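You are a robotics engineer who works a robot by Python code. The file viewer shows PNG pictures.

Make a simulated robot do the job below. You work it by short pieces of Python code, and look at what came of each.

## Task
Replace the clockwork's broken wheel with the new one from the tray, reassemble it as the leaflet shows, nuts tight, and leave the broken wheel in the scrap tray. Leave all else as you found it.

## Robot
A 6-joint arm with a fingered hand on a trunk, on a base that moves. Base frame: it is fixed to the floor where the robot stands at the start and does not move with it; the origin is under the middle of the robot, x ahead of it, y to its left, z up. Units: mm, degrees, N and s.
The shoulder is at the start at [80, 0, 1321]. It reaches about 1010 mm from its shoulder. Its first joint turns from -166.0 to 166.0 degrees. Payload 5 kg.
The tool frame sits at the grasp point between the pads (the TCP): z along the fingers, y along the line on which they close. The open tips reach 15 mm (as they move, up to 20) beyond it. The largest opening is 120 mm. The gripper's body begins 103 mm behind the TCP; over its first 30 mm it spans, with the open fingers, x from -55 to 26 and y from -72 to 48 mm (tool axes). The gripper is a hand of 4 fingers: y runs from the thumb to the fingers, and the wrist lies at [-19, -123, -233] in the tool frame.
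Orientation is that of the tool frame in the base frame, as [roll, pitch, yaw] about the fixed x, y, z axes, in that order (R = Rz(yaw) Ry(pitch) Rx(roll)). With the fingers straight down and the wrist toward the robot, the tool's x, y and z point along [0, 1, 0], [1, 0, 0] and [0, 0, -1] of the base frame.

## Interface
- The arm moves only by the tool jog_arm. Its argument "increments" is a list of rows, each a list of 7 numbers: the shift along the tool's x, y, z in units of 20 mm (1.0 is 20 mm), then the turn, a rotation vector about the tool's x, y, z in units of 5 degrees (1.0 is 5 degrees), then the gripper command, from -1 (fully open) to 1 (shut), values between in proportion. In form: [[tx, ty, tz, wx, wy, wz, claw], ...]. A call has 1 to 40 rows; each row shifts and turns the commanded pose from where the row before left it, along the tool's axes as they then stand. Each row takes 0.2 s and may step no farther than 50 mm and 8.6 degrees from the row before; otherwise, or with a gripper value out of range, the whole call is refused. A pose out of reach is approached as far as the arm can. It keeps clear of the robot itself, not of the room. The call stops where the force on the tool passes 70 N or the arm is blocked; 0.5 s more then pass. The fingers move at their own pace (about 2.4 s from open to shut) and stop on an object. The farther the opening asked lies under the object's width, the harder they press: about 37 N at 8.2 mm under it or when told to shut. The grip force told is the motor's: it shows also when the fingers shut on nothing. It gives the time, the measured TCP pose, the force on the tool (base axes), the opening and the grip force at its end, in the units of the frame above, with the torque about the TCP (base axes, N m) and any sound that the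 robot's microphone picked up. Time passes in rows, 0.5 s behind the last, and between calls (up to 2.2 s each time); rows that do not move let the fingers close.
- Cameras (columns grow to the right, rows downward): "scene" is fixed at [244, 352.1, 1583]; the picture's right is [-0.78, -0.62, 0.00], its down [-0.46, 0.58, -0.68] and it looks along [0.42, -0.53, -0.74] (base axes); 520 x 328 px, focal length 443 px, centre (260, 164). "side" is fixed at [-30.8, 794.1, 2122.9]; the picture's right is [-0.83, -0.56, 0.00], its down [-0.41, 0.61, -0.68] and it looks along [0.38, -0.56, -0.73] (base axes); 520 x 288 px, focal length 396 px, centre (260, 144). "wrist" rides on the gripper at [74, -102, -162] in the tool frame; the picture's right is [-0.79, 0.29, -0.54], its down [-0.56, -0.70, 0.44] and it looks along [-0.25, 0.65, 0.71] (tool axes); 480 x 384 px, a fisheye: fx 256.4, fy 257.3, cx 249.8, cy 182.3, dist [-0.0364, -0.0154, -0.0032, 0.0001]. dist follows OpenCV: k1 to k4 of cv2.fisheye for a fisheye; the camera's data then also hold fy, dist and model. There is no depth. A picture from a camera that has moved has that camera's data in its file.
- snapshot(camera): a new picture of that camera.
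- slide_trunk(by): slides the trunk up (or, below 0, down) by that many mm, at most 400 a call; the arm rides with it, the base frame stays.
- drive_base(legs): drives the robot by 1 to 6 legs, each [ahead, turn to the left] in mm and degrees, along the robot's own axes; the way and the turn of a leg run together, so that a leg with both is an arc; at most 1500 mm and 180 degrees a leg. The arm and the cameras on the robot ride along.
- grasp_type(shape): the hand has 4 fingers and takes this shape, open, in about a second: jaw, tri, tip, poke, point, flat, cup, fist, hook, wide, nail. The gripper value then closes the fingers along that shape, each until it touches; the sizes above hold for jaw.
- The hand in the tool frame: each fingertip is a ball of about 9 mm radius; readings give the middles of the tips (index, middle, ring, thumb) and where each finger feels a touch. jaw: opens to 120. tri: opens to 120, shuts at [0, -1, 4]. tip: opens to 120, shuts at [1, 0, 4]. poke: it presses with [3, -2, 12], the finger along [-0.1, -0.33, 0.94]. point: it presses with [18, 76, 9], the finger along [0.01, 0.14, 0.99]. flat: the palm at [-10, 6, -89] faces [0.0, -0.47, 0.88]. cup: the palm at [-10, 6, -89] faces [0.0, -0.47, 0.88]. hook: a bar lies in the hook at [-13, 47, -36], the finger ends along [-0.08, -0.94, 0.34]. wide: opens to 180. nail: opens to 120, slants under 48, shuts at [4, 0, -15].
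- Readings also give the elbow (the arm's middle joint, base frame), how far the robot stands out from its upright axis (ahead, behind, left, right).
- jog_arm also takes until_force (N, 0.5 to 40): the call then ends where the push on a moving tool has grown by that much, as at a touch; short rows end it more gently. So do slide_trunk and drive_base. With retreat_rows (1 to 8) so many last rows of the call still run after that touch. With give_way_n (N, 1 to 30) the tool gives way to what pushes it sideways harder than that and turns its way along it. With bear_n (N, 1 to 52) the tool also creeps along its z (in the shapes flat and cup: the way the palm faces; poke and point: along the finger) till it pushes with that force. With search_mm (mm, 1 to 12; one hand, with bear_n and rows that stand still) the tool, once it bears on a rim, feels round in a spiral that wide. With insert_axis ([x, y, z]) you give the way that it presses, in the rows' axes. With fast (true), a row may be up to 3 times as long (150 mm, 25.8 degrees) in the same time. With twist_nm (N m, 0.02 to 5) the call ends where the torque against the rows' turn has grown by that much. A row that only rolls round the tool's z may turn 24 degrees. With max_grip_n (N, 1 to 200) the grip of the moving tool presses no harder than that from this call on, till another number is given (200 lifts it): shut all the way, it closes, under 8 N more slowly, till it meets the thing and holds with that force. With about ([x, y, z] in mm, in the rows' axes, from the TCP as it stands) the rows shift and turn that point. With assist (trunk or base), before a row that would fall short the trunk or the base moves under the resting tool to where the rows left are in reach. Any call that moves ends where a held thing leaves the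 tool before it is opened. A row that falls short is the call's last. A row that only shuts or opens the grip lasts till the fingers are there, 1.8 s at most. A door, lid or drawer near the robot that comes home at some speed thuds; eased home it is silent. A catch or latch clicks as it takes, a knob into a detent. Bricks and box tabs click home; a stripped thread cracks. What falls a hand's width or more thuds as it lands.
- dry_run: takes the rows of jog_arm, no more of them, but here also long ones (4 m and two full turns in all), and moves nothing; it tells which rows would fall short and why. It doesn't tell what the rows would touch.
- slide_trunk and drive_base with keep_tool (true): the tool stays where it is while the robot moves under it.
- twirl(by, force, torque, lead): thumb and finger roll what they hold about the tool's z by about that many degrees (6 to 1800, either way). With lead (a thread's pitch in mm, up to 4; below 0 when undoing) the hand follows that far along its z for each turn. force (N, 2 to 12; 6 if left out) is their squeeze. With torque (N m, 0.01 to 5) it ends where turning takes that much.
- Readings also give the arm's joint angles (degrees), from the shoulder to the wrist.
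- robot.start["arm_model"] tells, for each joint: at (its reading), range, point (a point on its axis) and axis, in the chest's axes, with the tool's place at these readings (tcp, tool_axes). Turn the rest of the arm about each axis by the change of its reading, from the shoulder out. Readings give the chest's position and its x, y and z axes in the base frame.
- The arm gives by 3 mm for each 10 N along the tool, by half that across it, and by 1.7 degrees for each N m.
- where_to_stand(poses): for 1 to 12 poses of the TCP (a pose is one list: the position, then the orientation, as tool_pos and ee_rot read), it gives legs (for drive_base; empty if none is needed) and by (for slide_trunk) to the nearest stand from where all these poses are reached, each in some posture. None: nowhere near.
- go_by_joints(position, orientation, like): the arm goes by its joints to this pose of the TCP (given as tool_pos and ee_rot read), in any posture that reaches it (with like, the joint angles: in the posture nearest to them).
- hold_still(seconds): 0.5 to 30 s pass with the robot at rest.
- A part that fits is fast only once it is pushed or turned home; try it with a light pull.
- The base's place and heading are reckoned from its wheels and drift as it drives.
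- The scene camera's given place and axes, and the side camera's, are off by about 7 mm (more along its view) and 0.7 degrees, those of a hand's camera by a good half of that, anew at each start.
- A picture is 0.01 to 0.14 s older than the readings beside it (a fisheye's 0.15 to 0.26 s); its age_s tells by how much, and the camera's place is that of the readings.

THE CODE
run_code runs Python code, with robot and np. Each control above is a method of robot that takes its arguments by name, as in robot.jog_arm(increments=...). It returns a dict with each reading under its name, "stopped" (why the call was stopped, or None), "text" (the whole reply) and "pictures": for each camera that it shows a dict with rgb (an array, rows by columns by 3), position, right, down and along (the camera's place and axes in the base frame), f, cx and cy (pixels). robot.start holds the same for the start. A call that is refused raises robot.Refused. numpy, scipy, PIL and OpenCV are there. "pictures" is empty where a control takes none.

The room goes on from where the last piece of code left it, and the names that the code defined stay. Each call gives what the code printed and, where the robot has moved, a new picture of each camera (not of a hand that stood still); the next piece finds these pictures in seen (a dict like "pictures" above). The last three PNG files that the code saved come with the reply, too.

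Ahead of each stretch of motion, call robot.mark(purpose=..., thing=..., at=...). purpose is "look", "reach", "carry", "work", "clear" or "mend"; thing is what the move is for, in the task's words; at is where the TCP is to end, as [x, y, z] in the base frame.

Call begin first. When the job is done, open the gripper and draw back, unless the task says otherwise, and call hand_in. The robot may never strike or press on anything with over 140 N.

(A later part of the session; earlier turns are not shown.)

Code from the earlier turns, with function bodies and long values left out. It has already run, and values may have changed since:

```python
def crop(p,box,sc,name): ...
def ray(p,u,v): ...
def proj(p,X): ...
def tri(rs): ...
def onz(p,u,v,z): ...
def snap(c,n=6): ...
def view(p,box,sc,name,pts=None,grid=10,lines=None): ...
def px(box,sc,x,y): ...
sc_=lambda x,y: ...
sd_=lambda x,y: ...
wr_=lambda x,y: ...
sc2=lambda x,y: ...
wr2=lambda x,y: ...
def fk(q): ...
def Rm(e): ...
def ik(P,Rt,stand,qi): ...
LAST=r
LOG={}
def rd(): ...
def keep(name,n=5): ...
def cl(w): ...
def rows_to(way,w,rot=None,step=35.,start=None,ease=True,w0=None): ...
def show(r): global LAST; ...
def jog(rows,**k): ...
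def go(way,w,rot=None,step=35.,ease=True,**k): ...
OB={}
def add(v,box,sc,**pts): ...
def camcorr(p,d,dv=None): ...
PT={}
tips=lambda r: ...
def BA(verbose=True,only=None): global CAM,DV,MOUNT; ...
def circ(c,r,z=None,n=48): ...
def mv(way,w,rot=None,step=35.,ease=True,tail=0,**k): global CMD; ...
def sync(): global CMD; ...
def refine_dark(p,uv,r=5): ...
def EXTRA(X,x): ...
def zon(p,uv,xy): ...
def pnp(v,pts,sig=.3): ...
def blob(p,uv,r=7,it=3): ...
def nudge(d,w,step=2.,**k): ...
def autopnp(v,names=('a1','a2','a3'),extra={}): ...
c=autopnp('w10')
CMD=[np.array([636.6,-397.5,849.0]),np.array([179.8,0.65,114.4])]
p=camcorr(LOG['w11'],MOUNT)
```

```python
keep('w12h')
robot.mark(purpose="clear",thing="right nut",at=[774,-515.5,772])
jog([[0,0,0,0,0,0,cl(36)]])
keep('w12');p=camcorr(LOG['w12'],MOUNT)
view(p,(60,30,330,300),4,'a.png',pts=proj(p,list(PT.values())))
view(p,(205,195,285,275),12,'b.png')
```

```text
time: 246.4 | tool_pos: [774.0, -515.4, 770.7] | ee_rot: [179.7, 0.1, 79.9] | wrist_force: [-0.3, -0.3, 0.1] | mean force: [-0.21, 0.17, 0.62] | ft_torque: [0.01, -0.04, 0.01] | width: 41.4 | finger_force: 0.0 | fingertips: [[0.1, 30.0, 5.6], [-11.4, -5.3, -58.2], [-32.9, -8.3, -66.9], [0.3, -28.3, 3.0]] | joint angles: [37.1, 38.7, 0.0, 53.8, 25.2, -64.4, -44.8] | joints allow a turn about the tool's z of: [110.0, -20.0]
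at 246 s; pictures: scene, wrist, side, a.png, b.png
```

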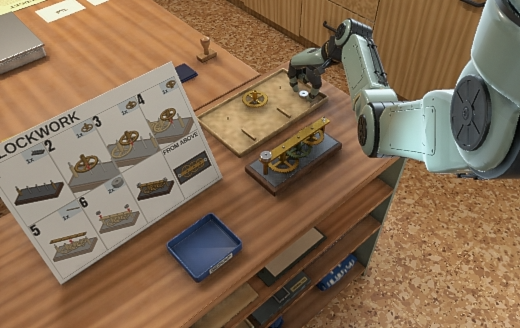

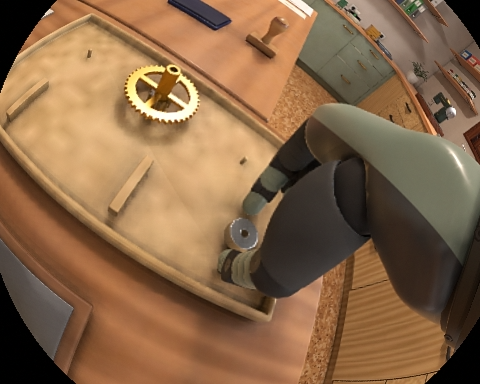

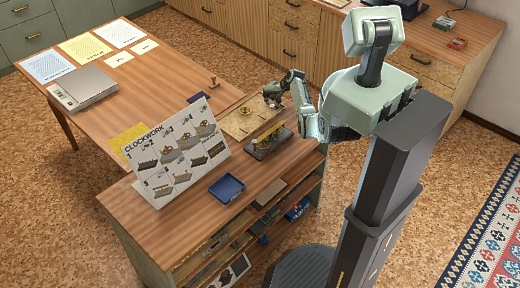

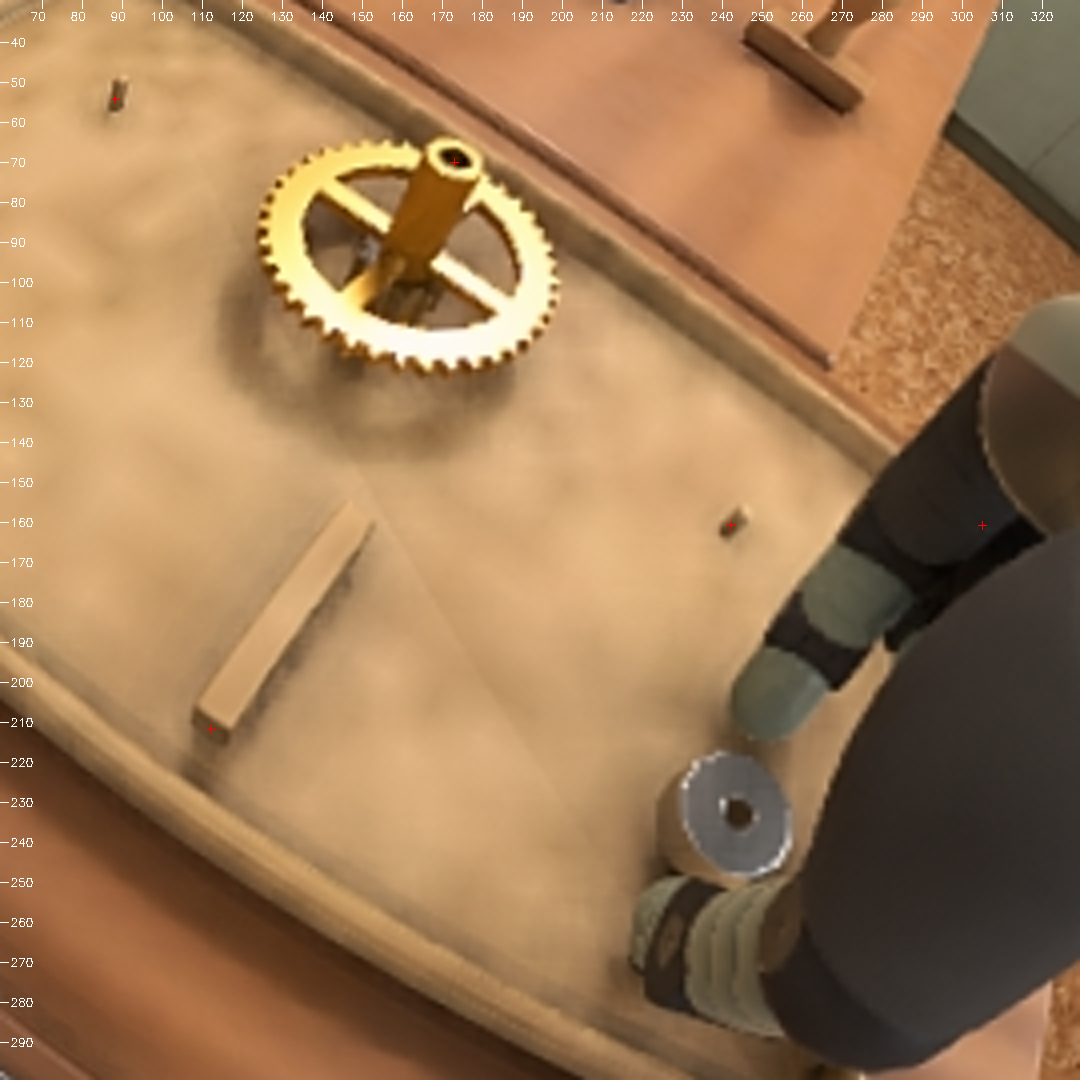

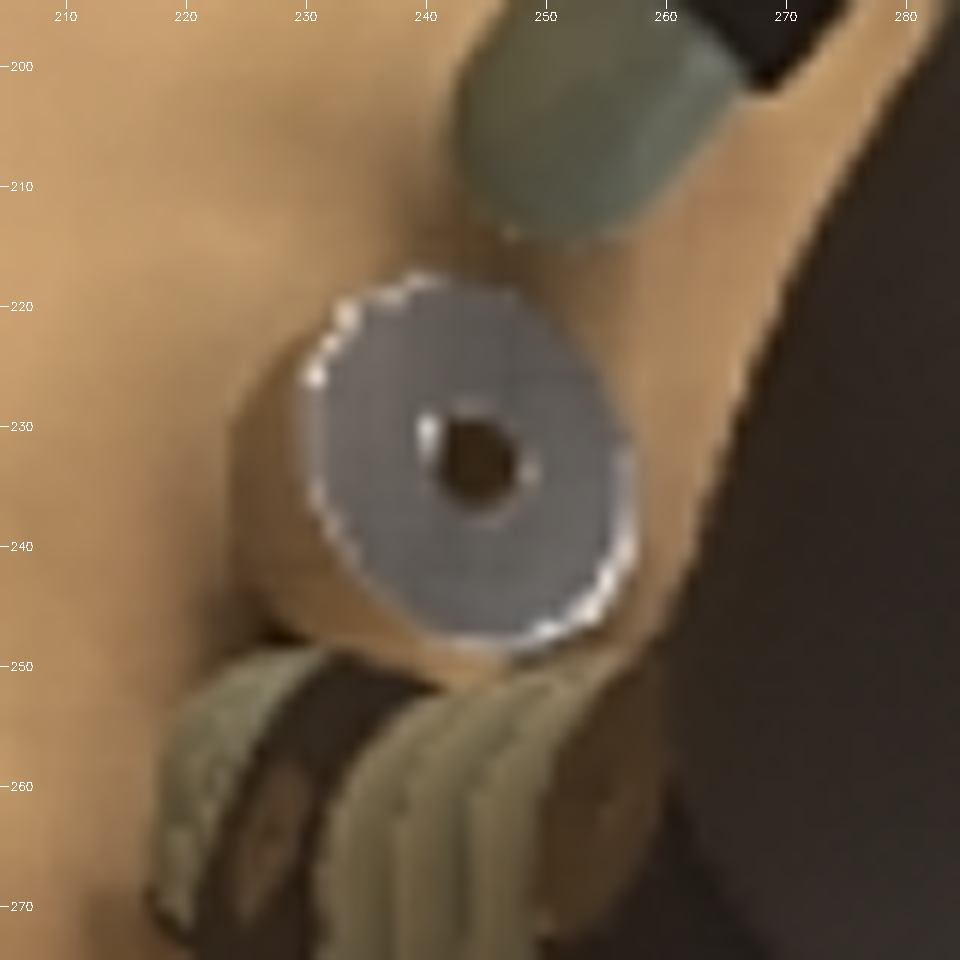

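```python
add('w12',(60,30),4,new=(454,158),pinL=(117,95),pinR=(733,522),rR=(212,724))
BA(only=['a1','a2','a3','nutL','nutR','new','pinR','pinL','plNR','rL','rR'])
NUTR_TRAY=LOG['w12']['tool']+DV['w12'][:3];print(NUTR_TRAY, onz(CAM['w12'],243.8,232.8,770.3))
robot.mark(purpose="reach",thing="clockwork's left nut",at=[671.3,-204.8,843])
mv([[774,-515.4,795],[765,-480,840],[715,-330,880],[680,-230,882],[671.3,-204.8,868],[671.3,-204.8,850]],37,step=32)
keep('w13');p=camcorr(LOG['w13'],MOUNT)
view(p,(170,170,320,310),8,'a.png',pts=np.r_[proj(p,[PT['nutL'],PT['a1']]),proj(p,tips(LAST)[[0,3]])])
```

```text
a1 [ 662.  -259.2  828.4] [0.5 0.5 0.7]
a2 [ 653.2 -309.4  828.3] [0.4 0.4 0.7]
a3 [ 644.9 -355.7  828.4] [0.4 0.4 0.7]
new [ 867.4 -407.   803. ] [0.8 0.5 1. ]
nutL [ 671.5 -204.5  842.4] [0.6 0.6 0.8]
nutR [ 637.1 -396.9  842.5] [0.4 0.4 0.8]
pinL [ 883.3 -308.7  762.9] [1.  0.7 1.1]
pinR [ 851.4 -505.6  762.9] [0.9 0.7 1.1]
plNR [ 590.2 -401.4  776.4] [0.4 0.4 0.8]
rL [ 772.5 -290.7  763.8] [0.7 0.6 1. ]
rR [ 751.7 -418.8  763.8] [0.5 0.4 1. ]
mount [ 4.46  3.34  3.83  0.07  0.15 -0.17] [0.58 0.58 0.78 0.1  0.1  0.11] cost 57.1 232
{'w7': [0.42, 0.83, -0.16, 0.05, -0.01, 0.03], 'w8': [0.57, 0.17, 0.41, 0.03, 0.02, -0.09], 'w11': [-0.11, 1.22, -0.31, -0.02, 0.05, 0.05], 'w12': [-0.22, -0.54, -0.22, -0.02, 0.01, -0.0]}
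{'w0': {'trNR': [0.6, -1.2]}, 'w2': {'trFL': [-0.3, 0.7]}, 'w1': {'trNR': [1.4, -0.6], 'trNL': [-0.2, -0.7]}, 'w5': {'trNR': [0.2, 1.1]}, 'tipw2': array([-0.9,  0.3]), 'tipw3': array([-0.9,  1.3])}
[ 773.77556008 -515.94013308  770.48425743] [ 775.96320969 -516.55762379  770.3       ]
time: 249.8 | tool_pos: [669.0, -205.0, 850.8] | ee_rot: [-179.8, 0.0, 79.8] | wrist_force: [0.7, -0.7, -0.3] | ft_torque: [0.02, -0.02, 0.0] | width: 35.8 | finger_force: 0.1 | fingertips: [[0.7, 27.9, 5.2], [-10.6, -5.6, -55.6], [-32.7, -7.4, -65.3], [-0.5, -28.7, 3.9]] | joint angles: [16.5, 1.4, 0.0, 124.8, 11.1, -90.8, -15.1] | joints allow a turn about the tool's z of: [80.0, -60.0]
   read-cmd [-2.3 -0.2  0.8] stopped: None
at 250 s; pictures: scene, wrist, side, a.png
```

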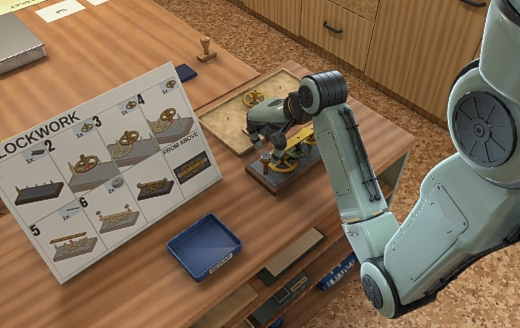

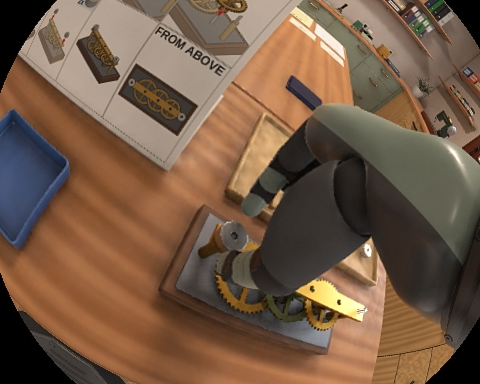

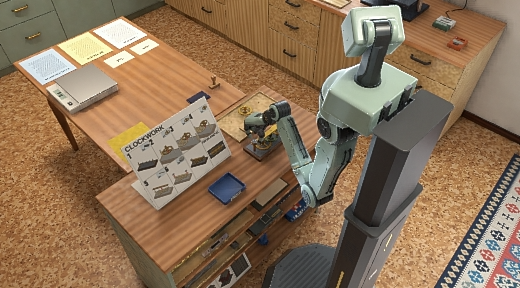

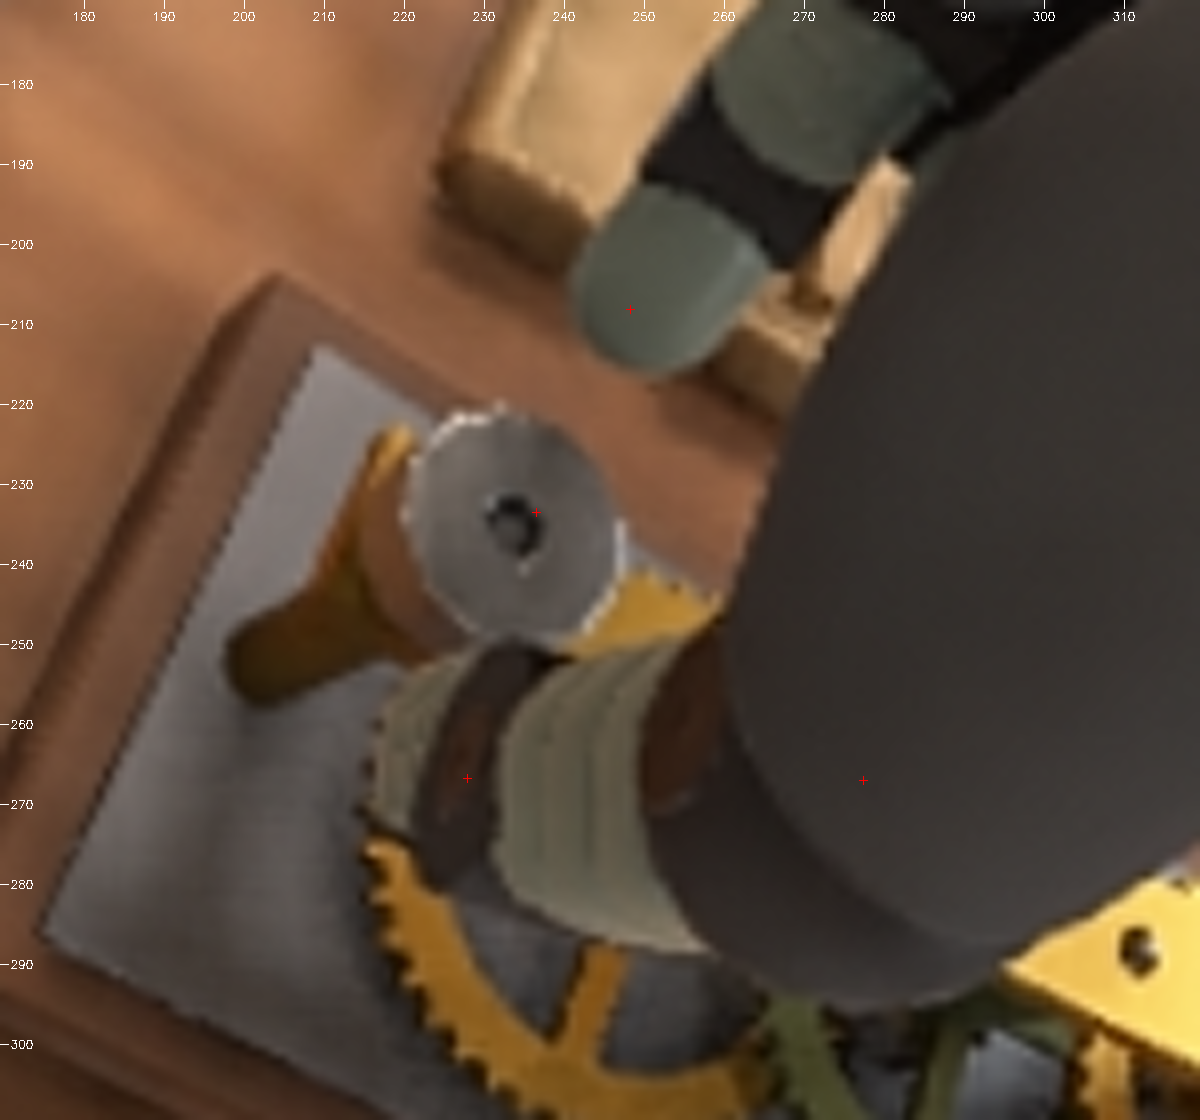

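```python
add('w13',(170,170),8,nutL=(513,524),plNL=(40,929),a2=(1137,951))
view(p,(280,260,400,370),9,'a.png',pts=proj(p,list(PT.values())))
view(p,(10,0,300,180),4,'b.png')
```

```text
at 250 s; pictures: a.png, b.png
```

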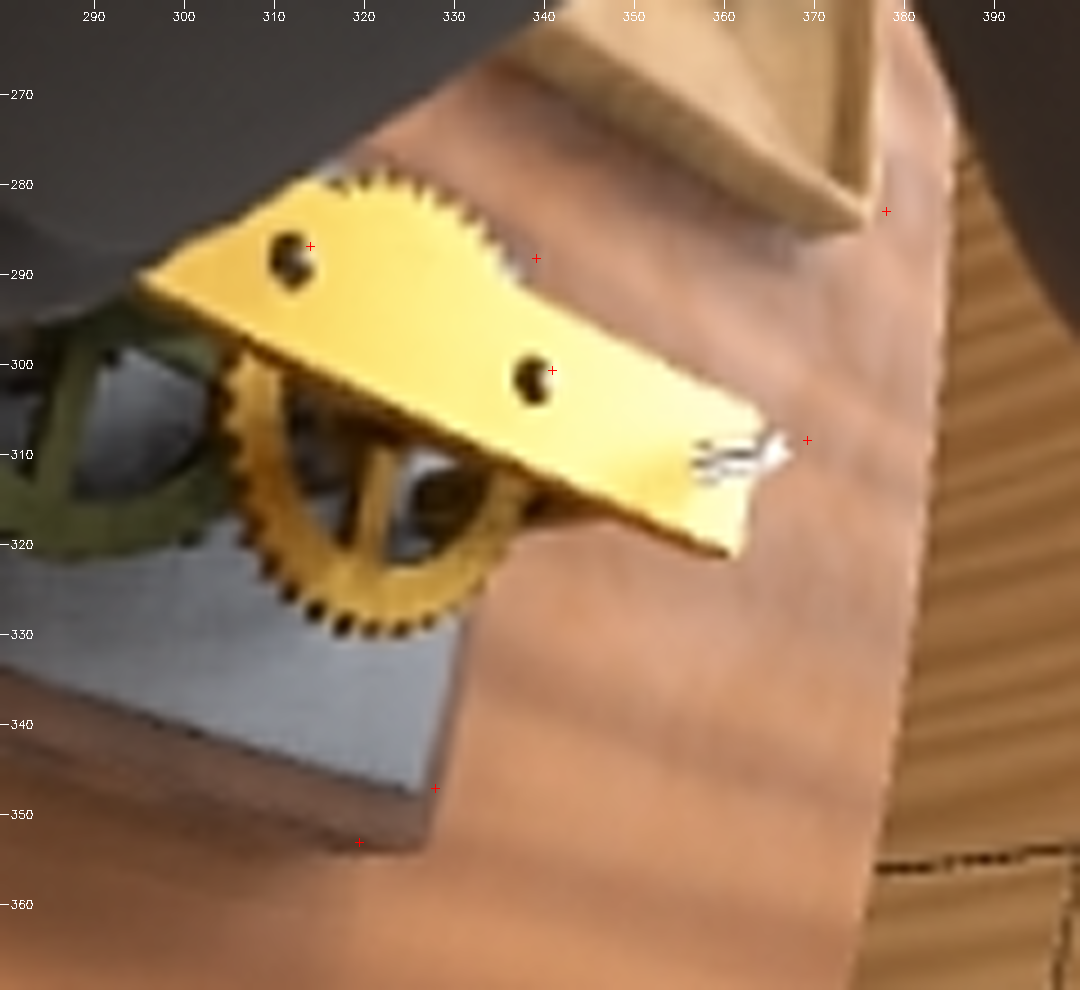

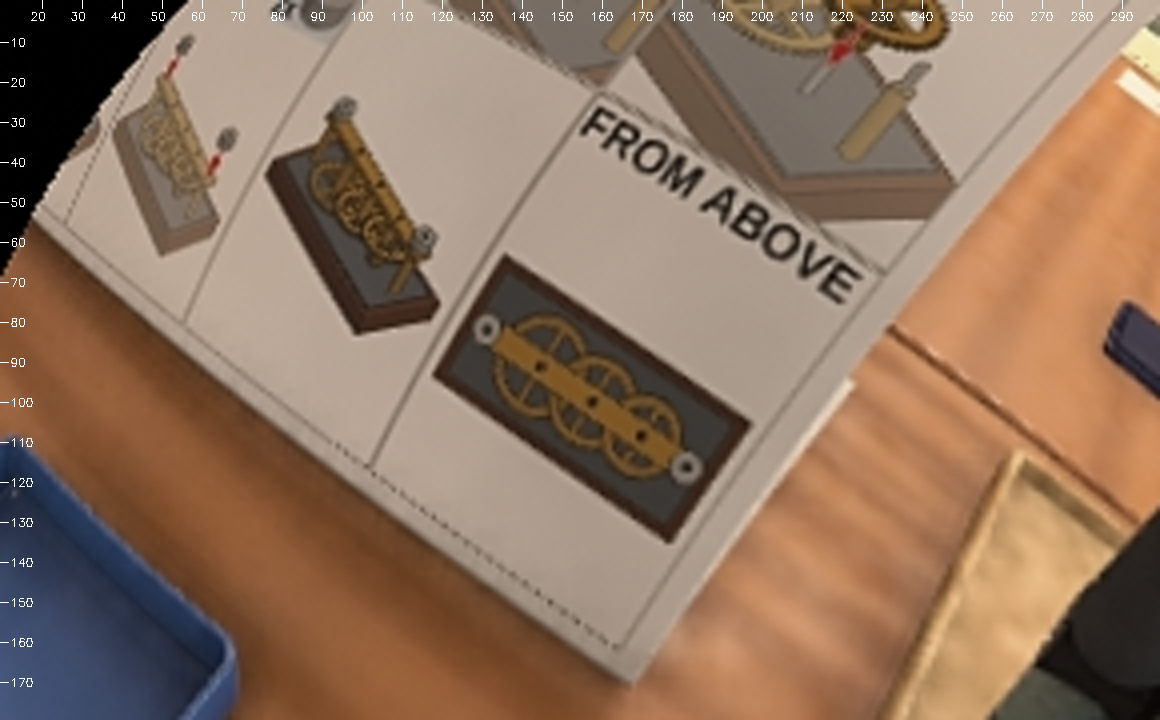

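```python
add('w13',(280,260),9,a2=(293,260),a3=(536,381),plNR=(418,795))
OB[('rL','w13')]=px((170,170),8,810,294)
BA(only=['a1','a2','a3','nutL','nutR'])
true=LOG['w13']['tool']+DV['w13'][:3];print(true)
d=np.r_[PT['nutL'][:2],842.8]-true;print(d)
```

```text
a1 [ 661.5 -259.   828.3] [0.4 0.4 0.7]
a2 [ 652.8 -309.3  828.3] [0.4 0.4 0.7]
a3 [ 644.6 -355.7  828.4] [0.3 0.3 0.7]
nutL [ 671. -204.  842.] [0.5 0.5 0.8]
nutR [ 637.1 -397.1  842.1] [0.4 0.4 0.8]
mount [ 4.65  3.23  3.47  0.08  0.14 -0.32] [0.55 0.57 0.72 0.1  0.09 0.09] cost 69.1 244
{'w8': [0.28, 0.26, 0.25, 0.03, 0.03, -0.07], 'w11': [0.01, 1.35, -0.38, -0.03, 0.06, 0.04], 'w12': [-0.16, -0.48, -0.28, -0.02, 0.02, 0.0], 'w13': [0.61, -0.49, 1.09, -0.1, 0.06, 0.01]}
{'w0': {'trNR': [0.7, -1.1]}, 'w2': {'trFL': [-0.3, 0.7]}, 'w1': {'trNR': [1.5, -0.5], 'trNL': [-0.3, -0.8]}, 'w5': {'trNR': [0.1, 1.1]}, 'w13': {'rL': [0.9, 0.6]}, 'tipw2': array([-1.1,  0.5]), 'tipw3': array([-1.2,  1.5])}
[ 669.60859632 -205.48935789  851.88779207]
[ 1.36940412  1.53194409 -9.08779207]
at 250 s; pictures: none, as the robot has not moved
```

```python
mv([672.3,-203.5,842.0],31,step=4,ease=False)
keep('w14');p=camcorr(LOG['w14'],MOUNT)
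view(p,(190,190,290,290),10,'a.png',pts=np.r_[proj(p,[PT['nutL'],PT['a1']]),proj(p,tips(LAST)[[0,3]])])
c=autopnp('w14',names=('a2','a3'))
```

```text
time: 250.8 | tool_pos: [671.9, -204.0, 842.5] | ee_rot: [-179.8, 0.0, 79.8] | wrist_force: [0.2, 0.2, -0.6] | ft_torque: [0.01, 0.0, 0.01] | width: 32.1 | finger_force: 0.0 | fingertips: [[0.4, 25.3, 5.0], [-11.3, -4.0, -55.7], [-33.6, -7.7, -65.8], [0.1, -25.6, 3.8]] | joint angles: [16.1, 0.7, 0.0, 123.8, 11.0, -89.1, -15.2] | joints allow a turn about the tool's z of: [80.0, -60.0]
   read-cmd [-0.4 -0.5  0.5] stopped: None
pnp w14 dv [-0.79  0.36 -1.26  0.21 -0.02 -0.13] true [ 671.1 -203.6  841.2] res [[0.3, -0.0], [-1.5, 0.3]]
at 251 s; pictures: scene, wrist, side, a.png
```

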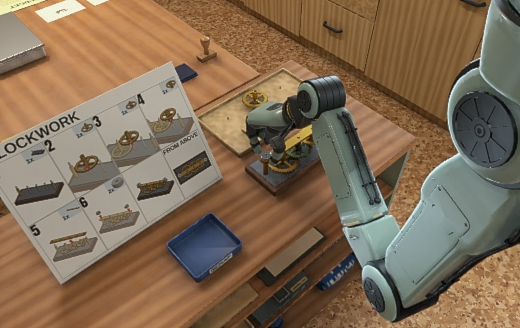

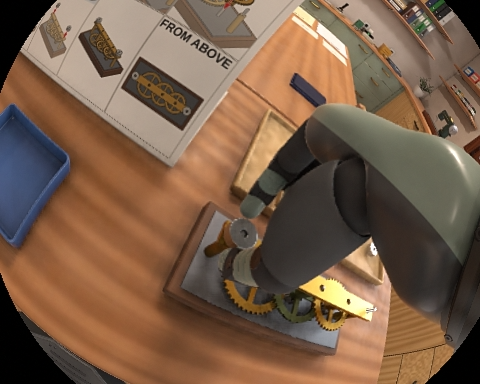

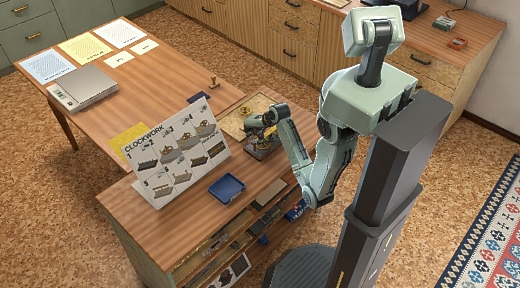

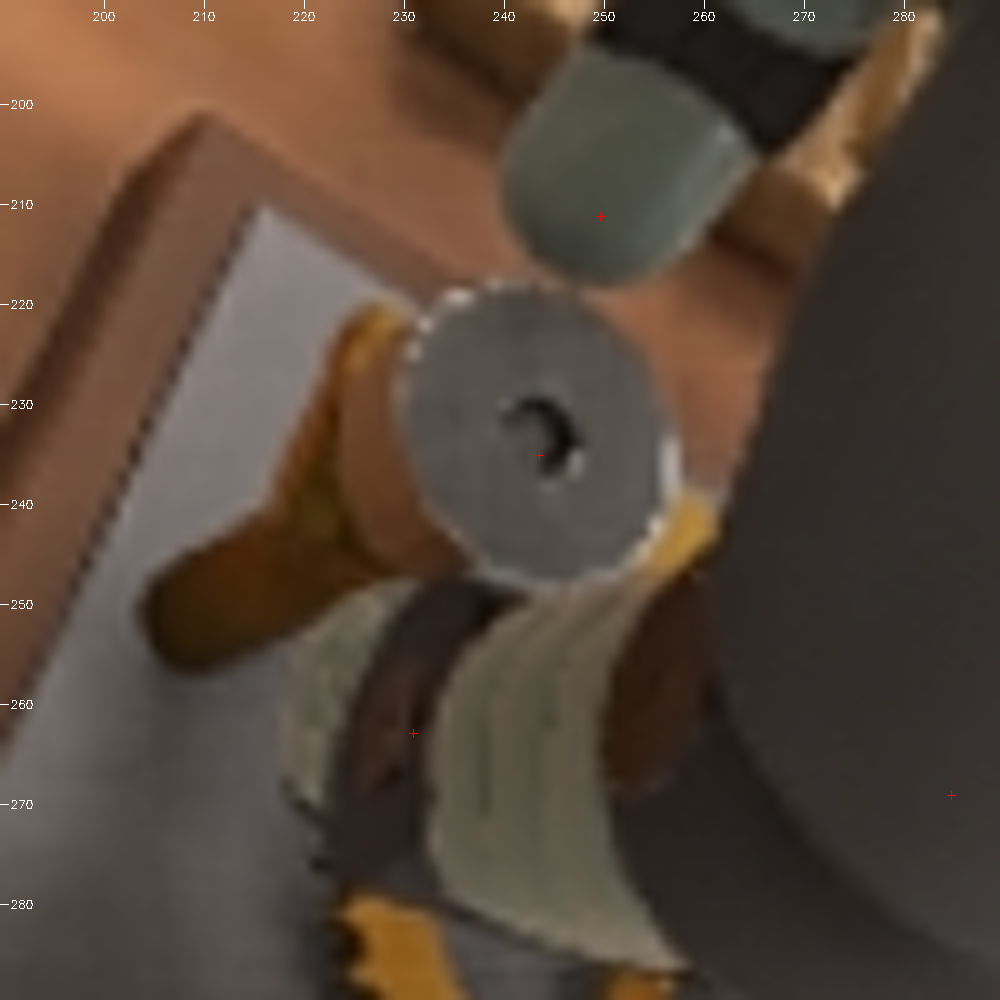

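```python
robot.mark(purpose="work",thing="clockwork's left nut",at=[671,-204,848])
r=show(robot.twirl(by=-1600,force=8,lead=-1.0))
keep('w15');p=camcorr(LOG['w15'],MOUNT)
view(p,(190,190,290,290),10,'a.png',pts=np.r_[proj(p,[PT['nutL'],PT['a1']]),proj(p,tips(LAST)[[0,3]])])
```

```text
time: 320.2 | tool_pos: [669.6, -204.1, 842.9] | ee_rot: [179.4, 0.7, 120.7] | wrist_force: [0.4, -0.8, -0.5] | mean force: [0.07, 0.2, 0.31] | ft_torque: [-0.02, 0.0, -0.02] | width: 30.4 | finger_force: 0.1 | fingertips: [[0.8, 24.5, 5.3], [-11.1, -4.5, -55.5], [-33.6, -7.7, -65.8], [0.6, -25.3, 3.3]] | joint angles: [24.6, 9.3, 0.0, 113.2, 35.2, -103.2, -53.9] | fingers rolled: -340.0 | strokes: 7
at 320 s; pictures: scene, wrist, side, a.png
```

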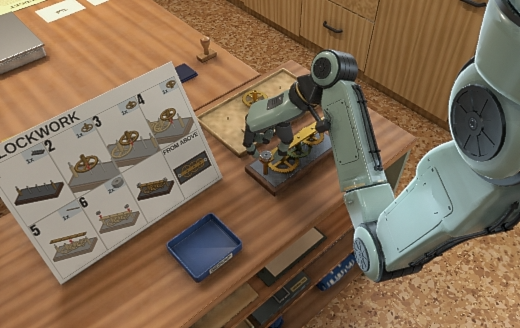

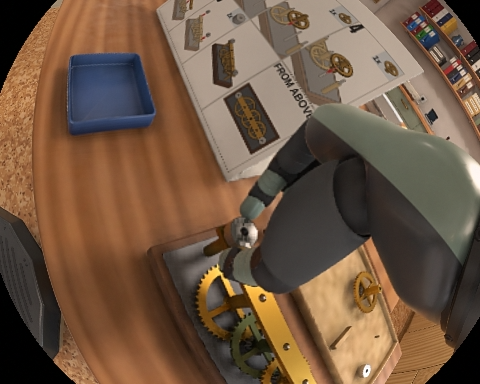

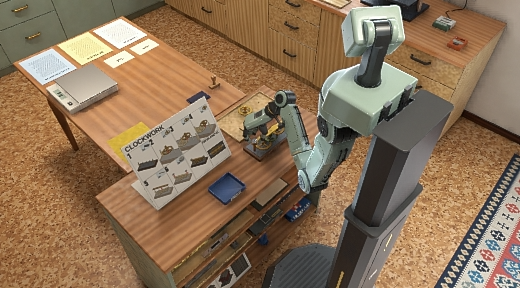

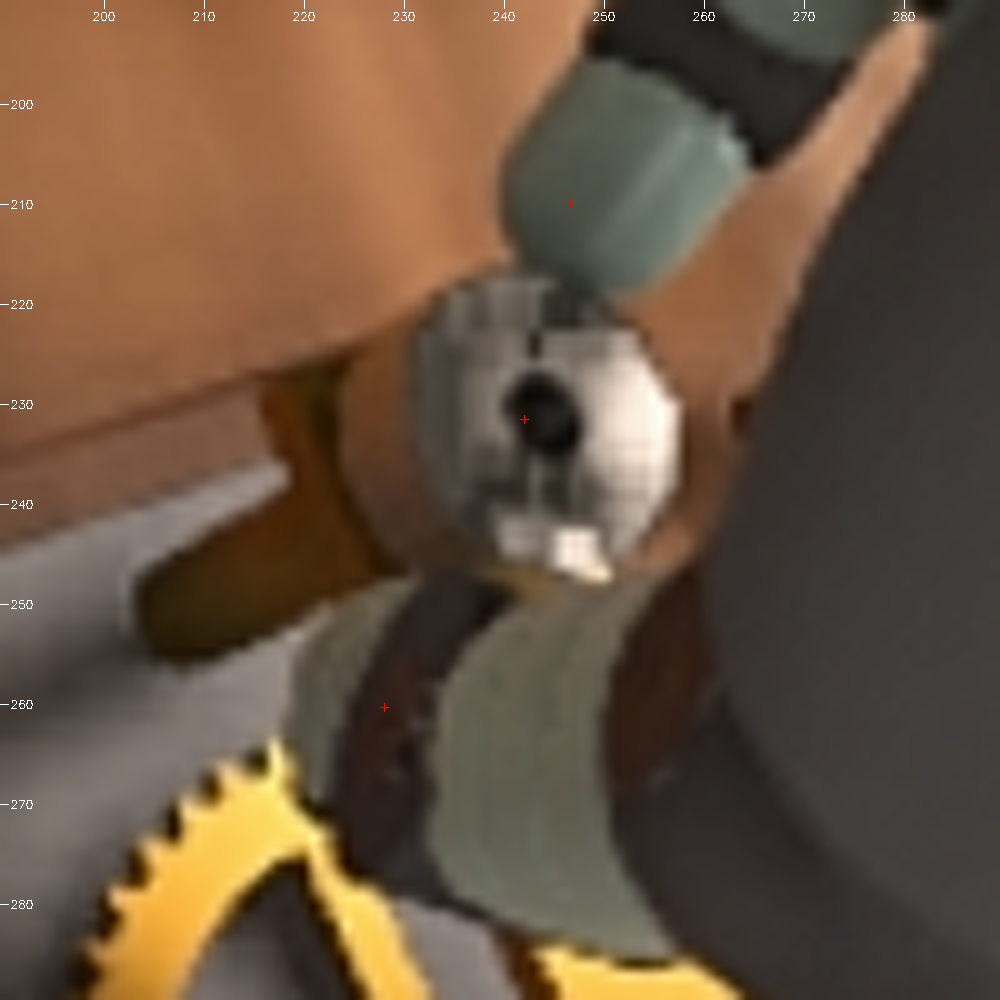

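```python
r=show(robot.twirl(by=-1260,force=8,lead=-1.0))
keep('w16');p=camcorr(LOG['w16'],MOUNT)
view(p,(190,190,290,290),10,'a.png',pts=np.r_[proj(p,[PT['nutL'],PT['a1']]),proj(p,tips(LAST)[[0,3]])])
```

```text
time: 390.6 | tool_pos: [671.2, -203.9, 846.1] | ee_rot: [179.2, 0.5, 120.8] | wrist_force: [-0.4, -0.3, -0.2] | mean force: [-0.16, 0.1, 0.0] | ft_torque: [-0.01, -0.03, -0.03] | width: 28.8 | finger_force: 0.1 | fingertips: [[-0.3, 24.6, 5.2], [-12.0, -4.7, -56.3], [-33.6, -7.7, -65.8], [-0.3, -26.0, 4.5]] | joint angles: [24.6, 9.4, 0.0, 113.4, 35.4, -103.2, -53.7] | fingers rolled: -360.0 | strokes: 6
at 391 s; pictures: scene, wrist, side, a.png
```

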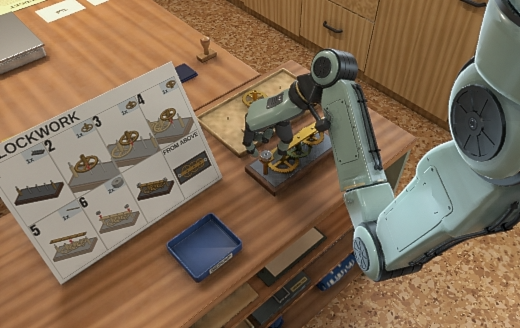

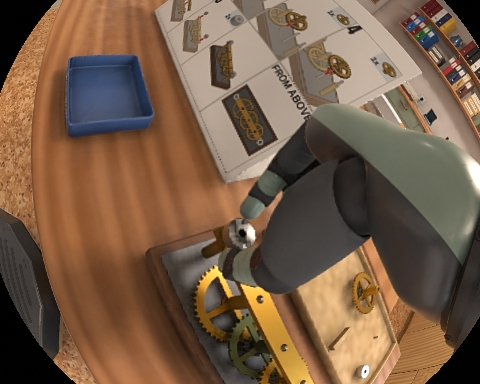

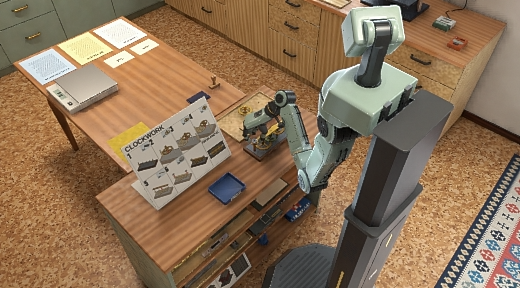

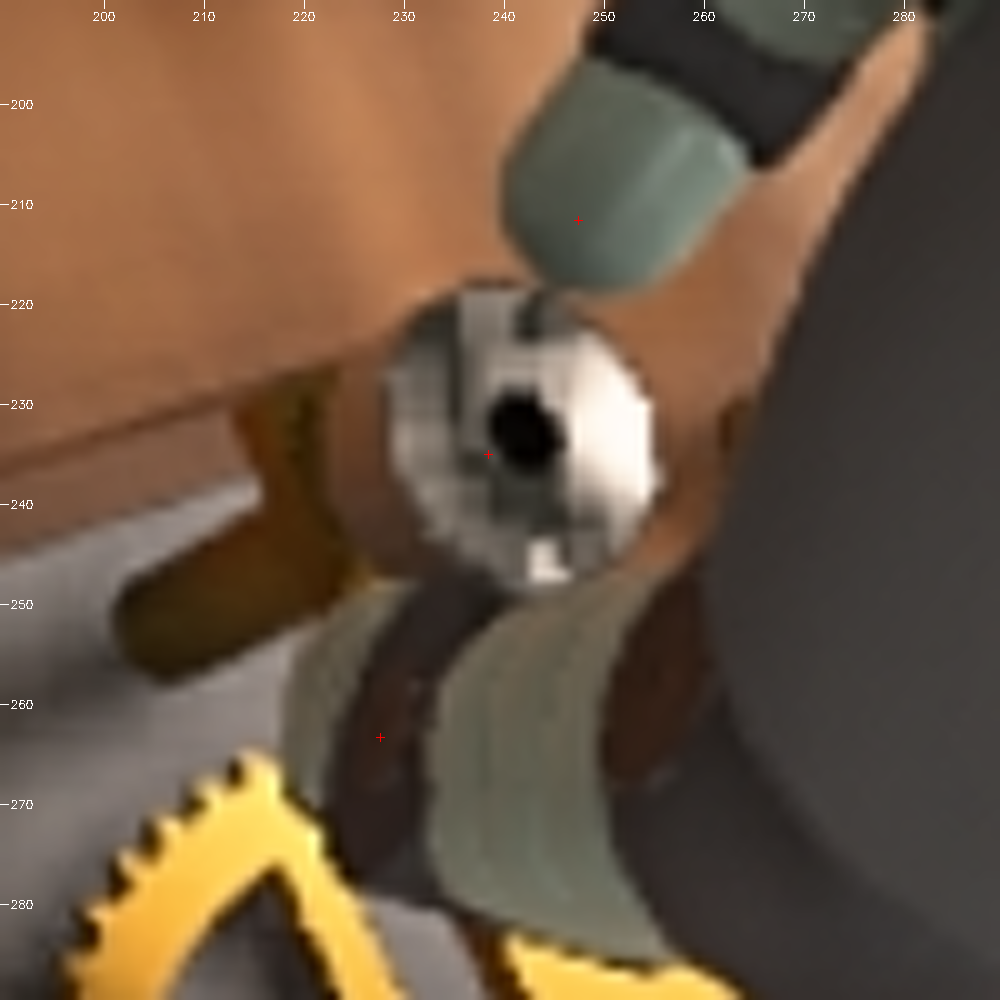

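```python
nudge([0,0,-2.0],29.5)
r=show(robot.twirl(by=-900,force=8,lead=-0.6))
keep('w17');p=camcorr(LOG['w17'],MOUNT)
view(p,(190,190,290,290),10,'a.png',pts=np.r_[proj(p,[PT['nutL'],PT['a1']]),proj(p,tips(LAST)[[0,3]])])
```

```text
time: 391.1 | tool_pos: [672.4, -203.6, 843.7] | ee_rot: [179.2, 0.5, 120.8] | wrist_force: [0.1, -0.4, -0.7] | ft_torque: [0.02, 0.02, -0.02] | width: 27.7 | finger_force: 0.0 | fingertips: [[0.5, 24.5, 5.3], [-12.0, -4.7, -56.3], [-33.6, -7.7, -65.8], [0.1, -25.4, 4.0]] | joint angles: [24.5, 9.4, 0.0, 113.2, 35.3, -103.0, -53.8] | joints allow a turn about the tool's z of: [120.0, -20.0]
time: 458.9 | tool_pos: [671.6, -203.5, 843.9] | ee_rot: [177.7, 1.5, 121.7] | wrist_force: [0.2, -0.1, -0.4] | mean force: [0.12, 0.17, -0.39] | ft_torque: [0.01, 0.03, -0.02] | width: 23.3 | finger_force: 0.1 | fingertips: [[0.6, 20.9, 4.8], [-11.2, -3.2, -68.9], [-32.8, -5.0, -76.8], [-0.2, -23.2, 2.6]] | joint angles: [25.2, 8.7, 0.0, 113.5, 36.7, -102.0, -55.4] | fingers rolled: -360.0 | strokes: 6
at 459 s; pictures: scene, wrist, side, a.png
```

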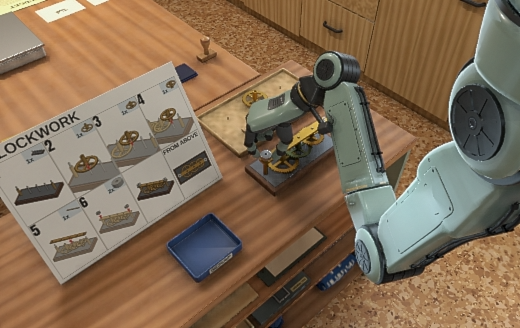

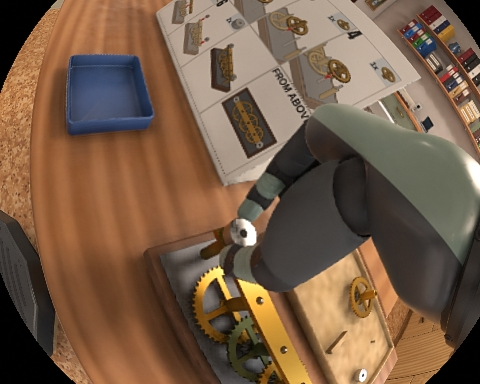

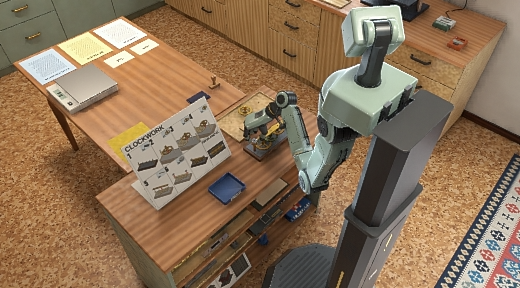

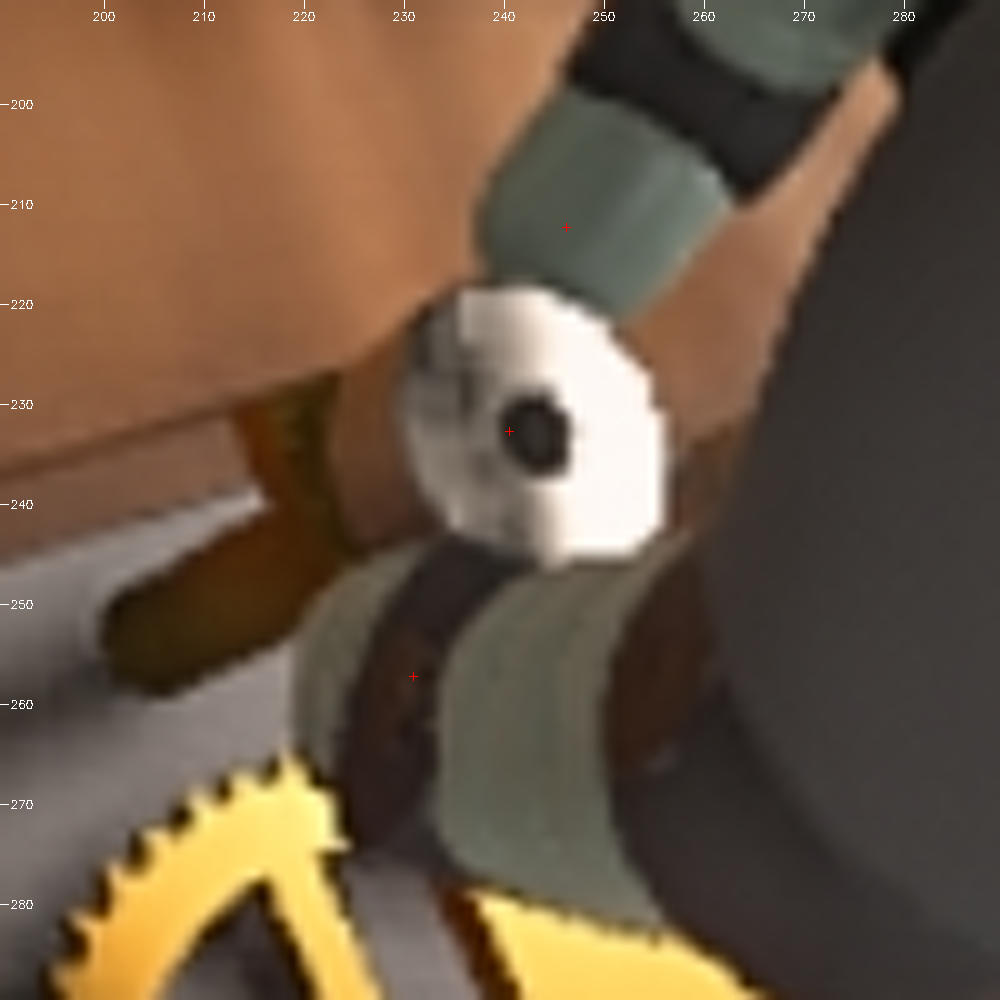

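```python
CMD=[np.array(LAST['tool_pos'],float),np.array(LAST['ee_rot'],float)]
mv([671.2,-203.8,843.9],28,rot=[180,0,121.0],ease=False)
r=show(robot.twirl(by=-900,force=8,lead=-0.6))
keep('w18');p=camcorr(LOG['w18'],MOUNT)
view(p,(190,190,290,290),10,'a.png',pts=np.r_[proj(p,[PT['nutL'],PT['a1']]),proj(p,tips(LAST)[[0,3]])])
```

```text
time: 459.6 | tool_pos: [671.1, -204.0, 844.9] | ee_rot: [-179.8, 0.0, 120.8] | wrist_force: [0.8, 0.5, -0.1] | ft_torque: [0.01, -0.01, -0.01] | width: 27.3 | finger_force: 0.1 | fingertips: [[1.5, 22.2, 5.2], [-11.2, -3.2, -68.9], [-32.8, -5.0, -76.8], [-0.2, -23.2, 2.6]] | joint angles: [24.3, 9.8, 0.0, 113.0, 34.8, -103.9, -53.3] | joints allow a turn about the tool's z of: [120.0, -20.0]
   read-cmd [-0.1 -0.2  1. ] stopped: None
time: 526.0 | tool_pos: [670.4, -205.3, 844.2] | ee_rot: [179.7, 0.6, 120.9] | wrist_force: [-0.3, 1.1, 0.2] | mean force: [-0.17, 0.04, 0.63] | ft_torque: [0.04, -0.02, 0.02] | width: 26.3 | finger_force: 0.0 | fingertips: [[1.5, 22.2, 5.2], [-11.3, -4.6, -58.6], [-33.2, -7.5, -68.0], [0.1, -22.7, 5.0]] | joint angles: [24.5, 9.6, 0.0, 113.2, 35.0, -103.6, -53.9] | fingers rolled: -360.0 | strokes: 6
at 526 s; pictures: scene, wrist, side, a.png
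```

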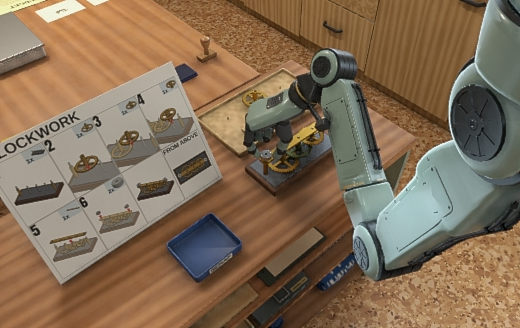

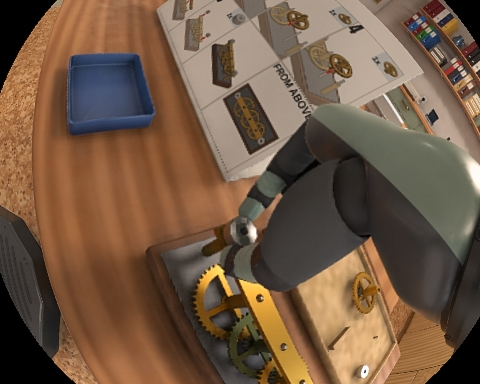

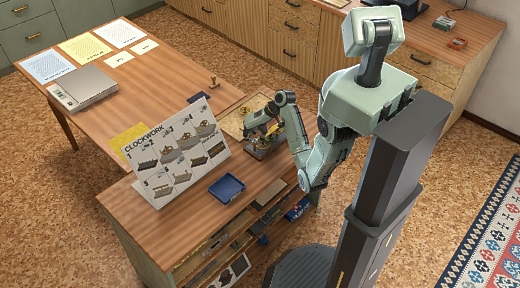

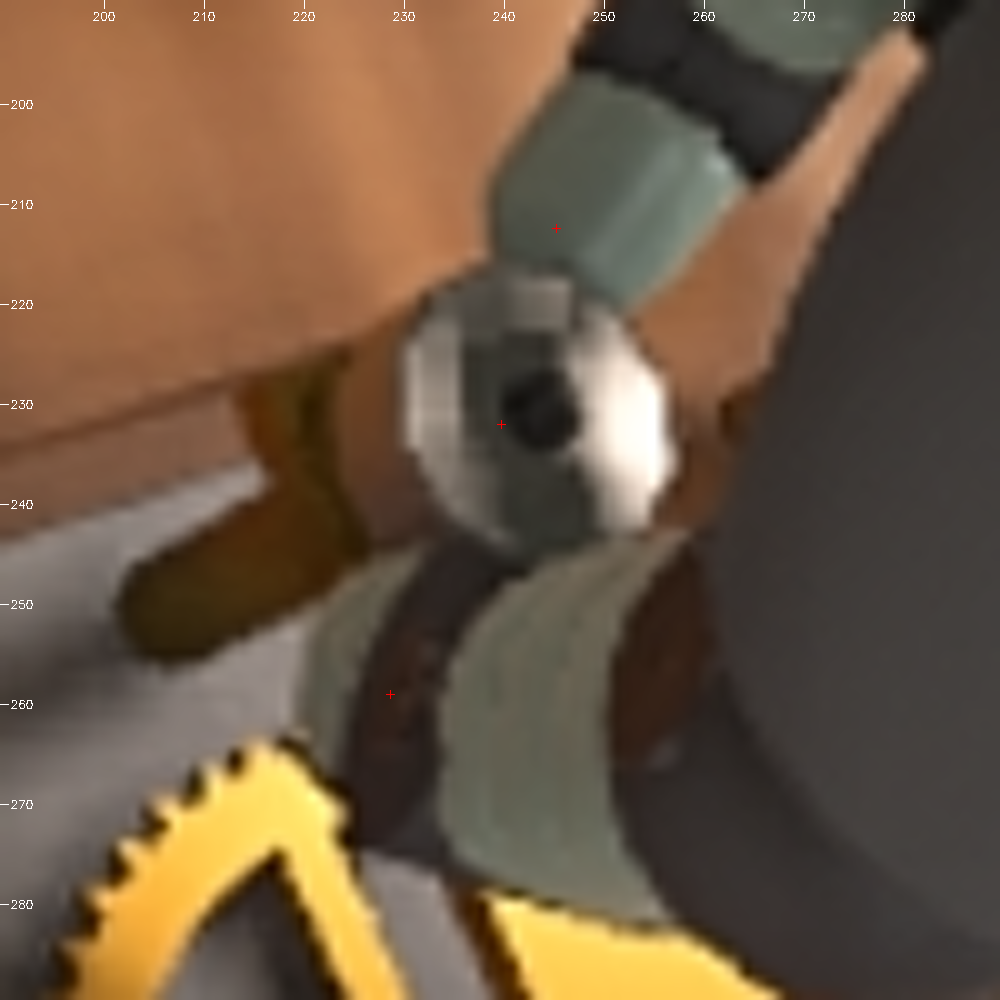

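```python
r=show(robot.twirl(by=-720,force=8,lead=-1.0))
keep('w19');p=camcorr(LOG['w19'],MOUNT)
view(p,(190,190,290,290),10,'a.png',pts=np.r_[proj(p,[PT['nutL'],PT['a1']]),proj(p,tips(LAST)[[0,3]])])
```

```text
time: 560.4 | tool_pos: [671.7, -202.2, 850.1] | ee_rot: [179.1, 1.0, 120.8] | wrist_force: [0.7, -0.1, -0.1] | ft_torque: [0.0, 0.03, 0.02] | width: 21.4 | finger_force: 8.3 | fingertips: [[0.4, 18.2, 5.8], [-11.2, -3.0, -69.0], [-33.7, -5.7, -77.8], [-0.4, -19.9, 3.4]] | touch: [[1.5, 11.4, 4.6], -, -, [-0.6, -13.2, 3.2]] | joint angles: [24.4, 9.3, 0.0, 114.4, 35.3, -103.5, -53.4] | fingers rolled: -180.0 | strokes: 3 | stopped: it has come off its thread and is still held
at 560 s; pictures: scene, wrist, side, a.png
```

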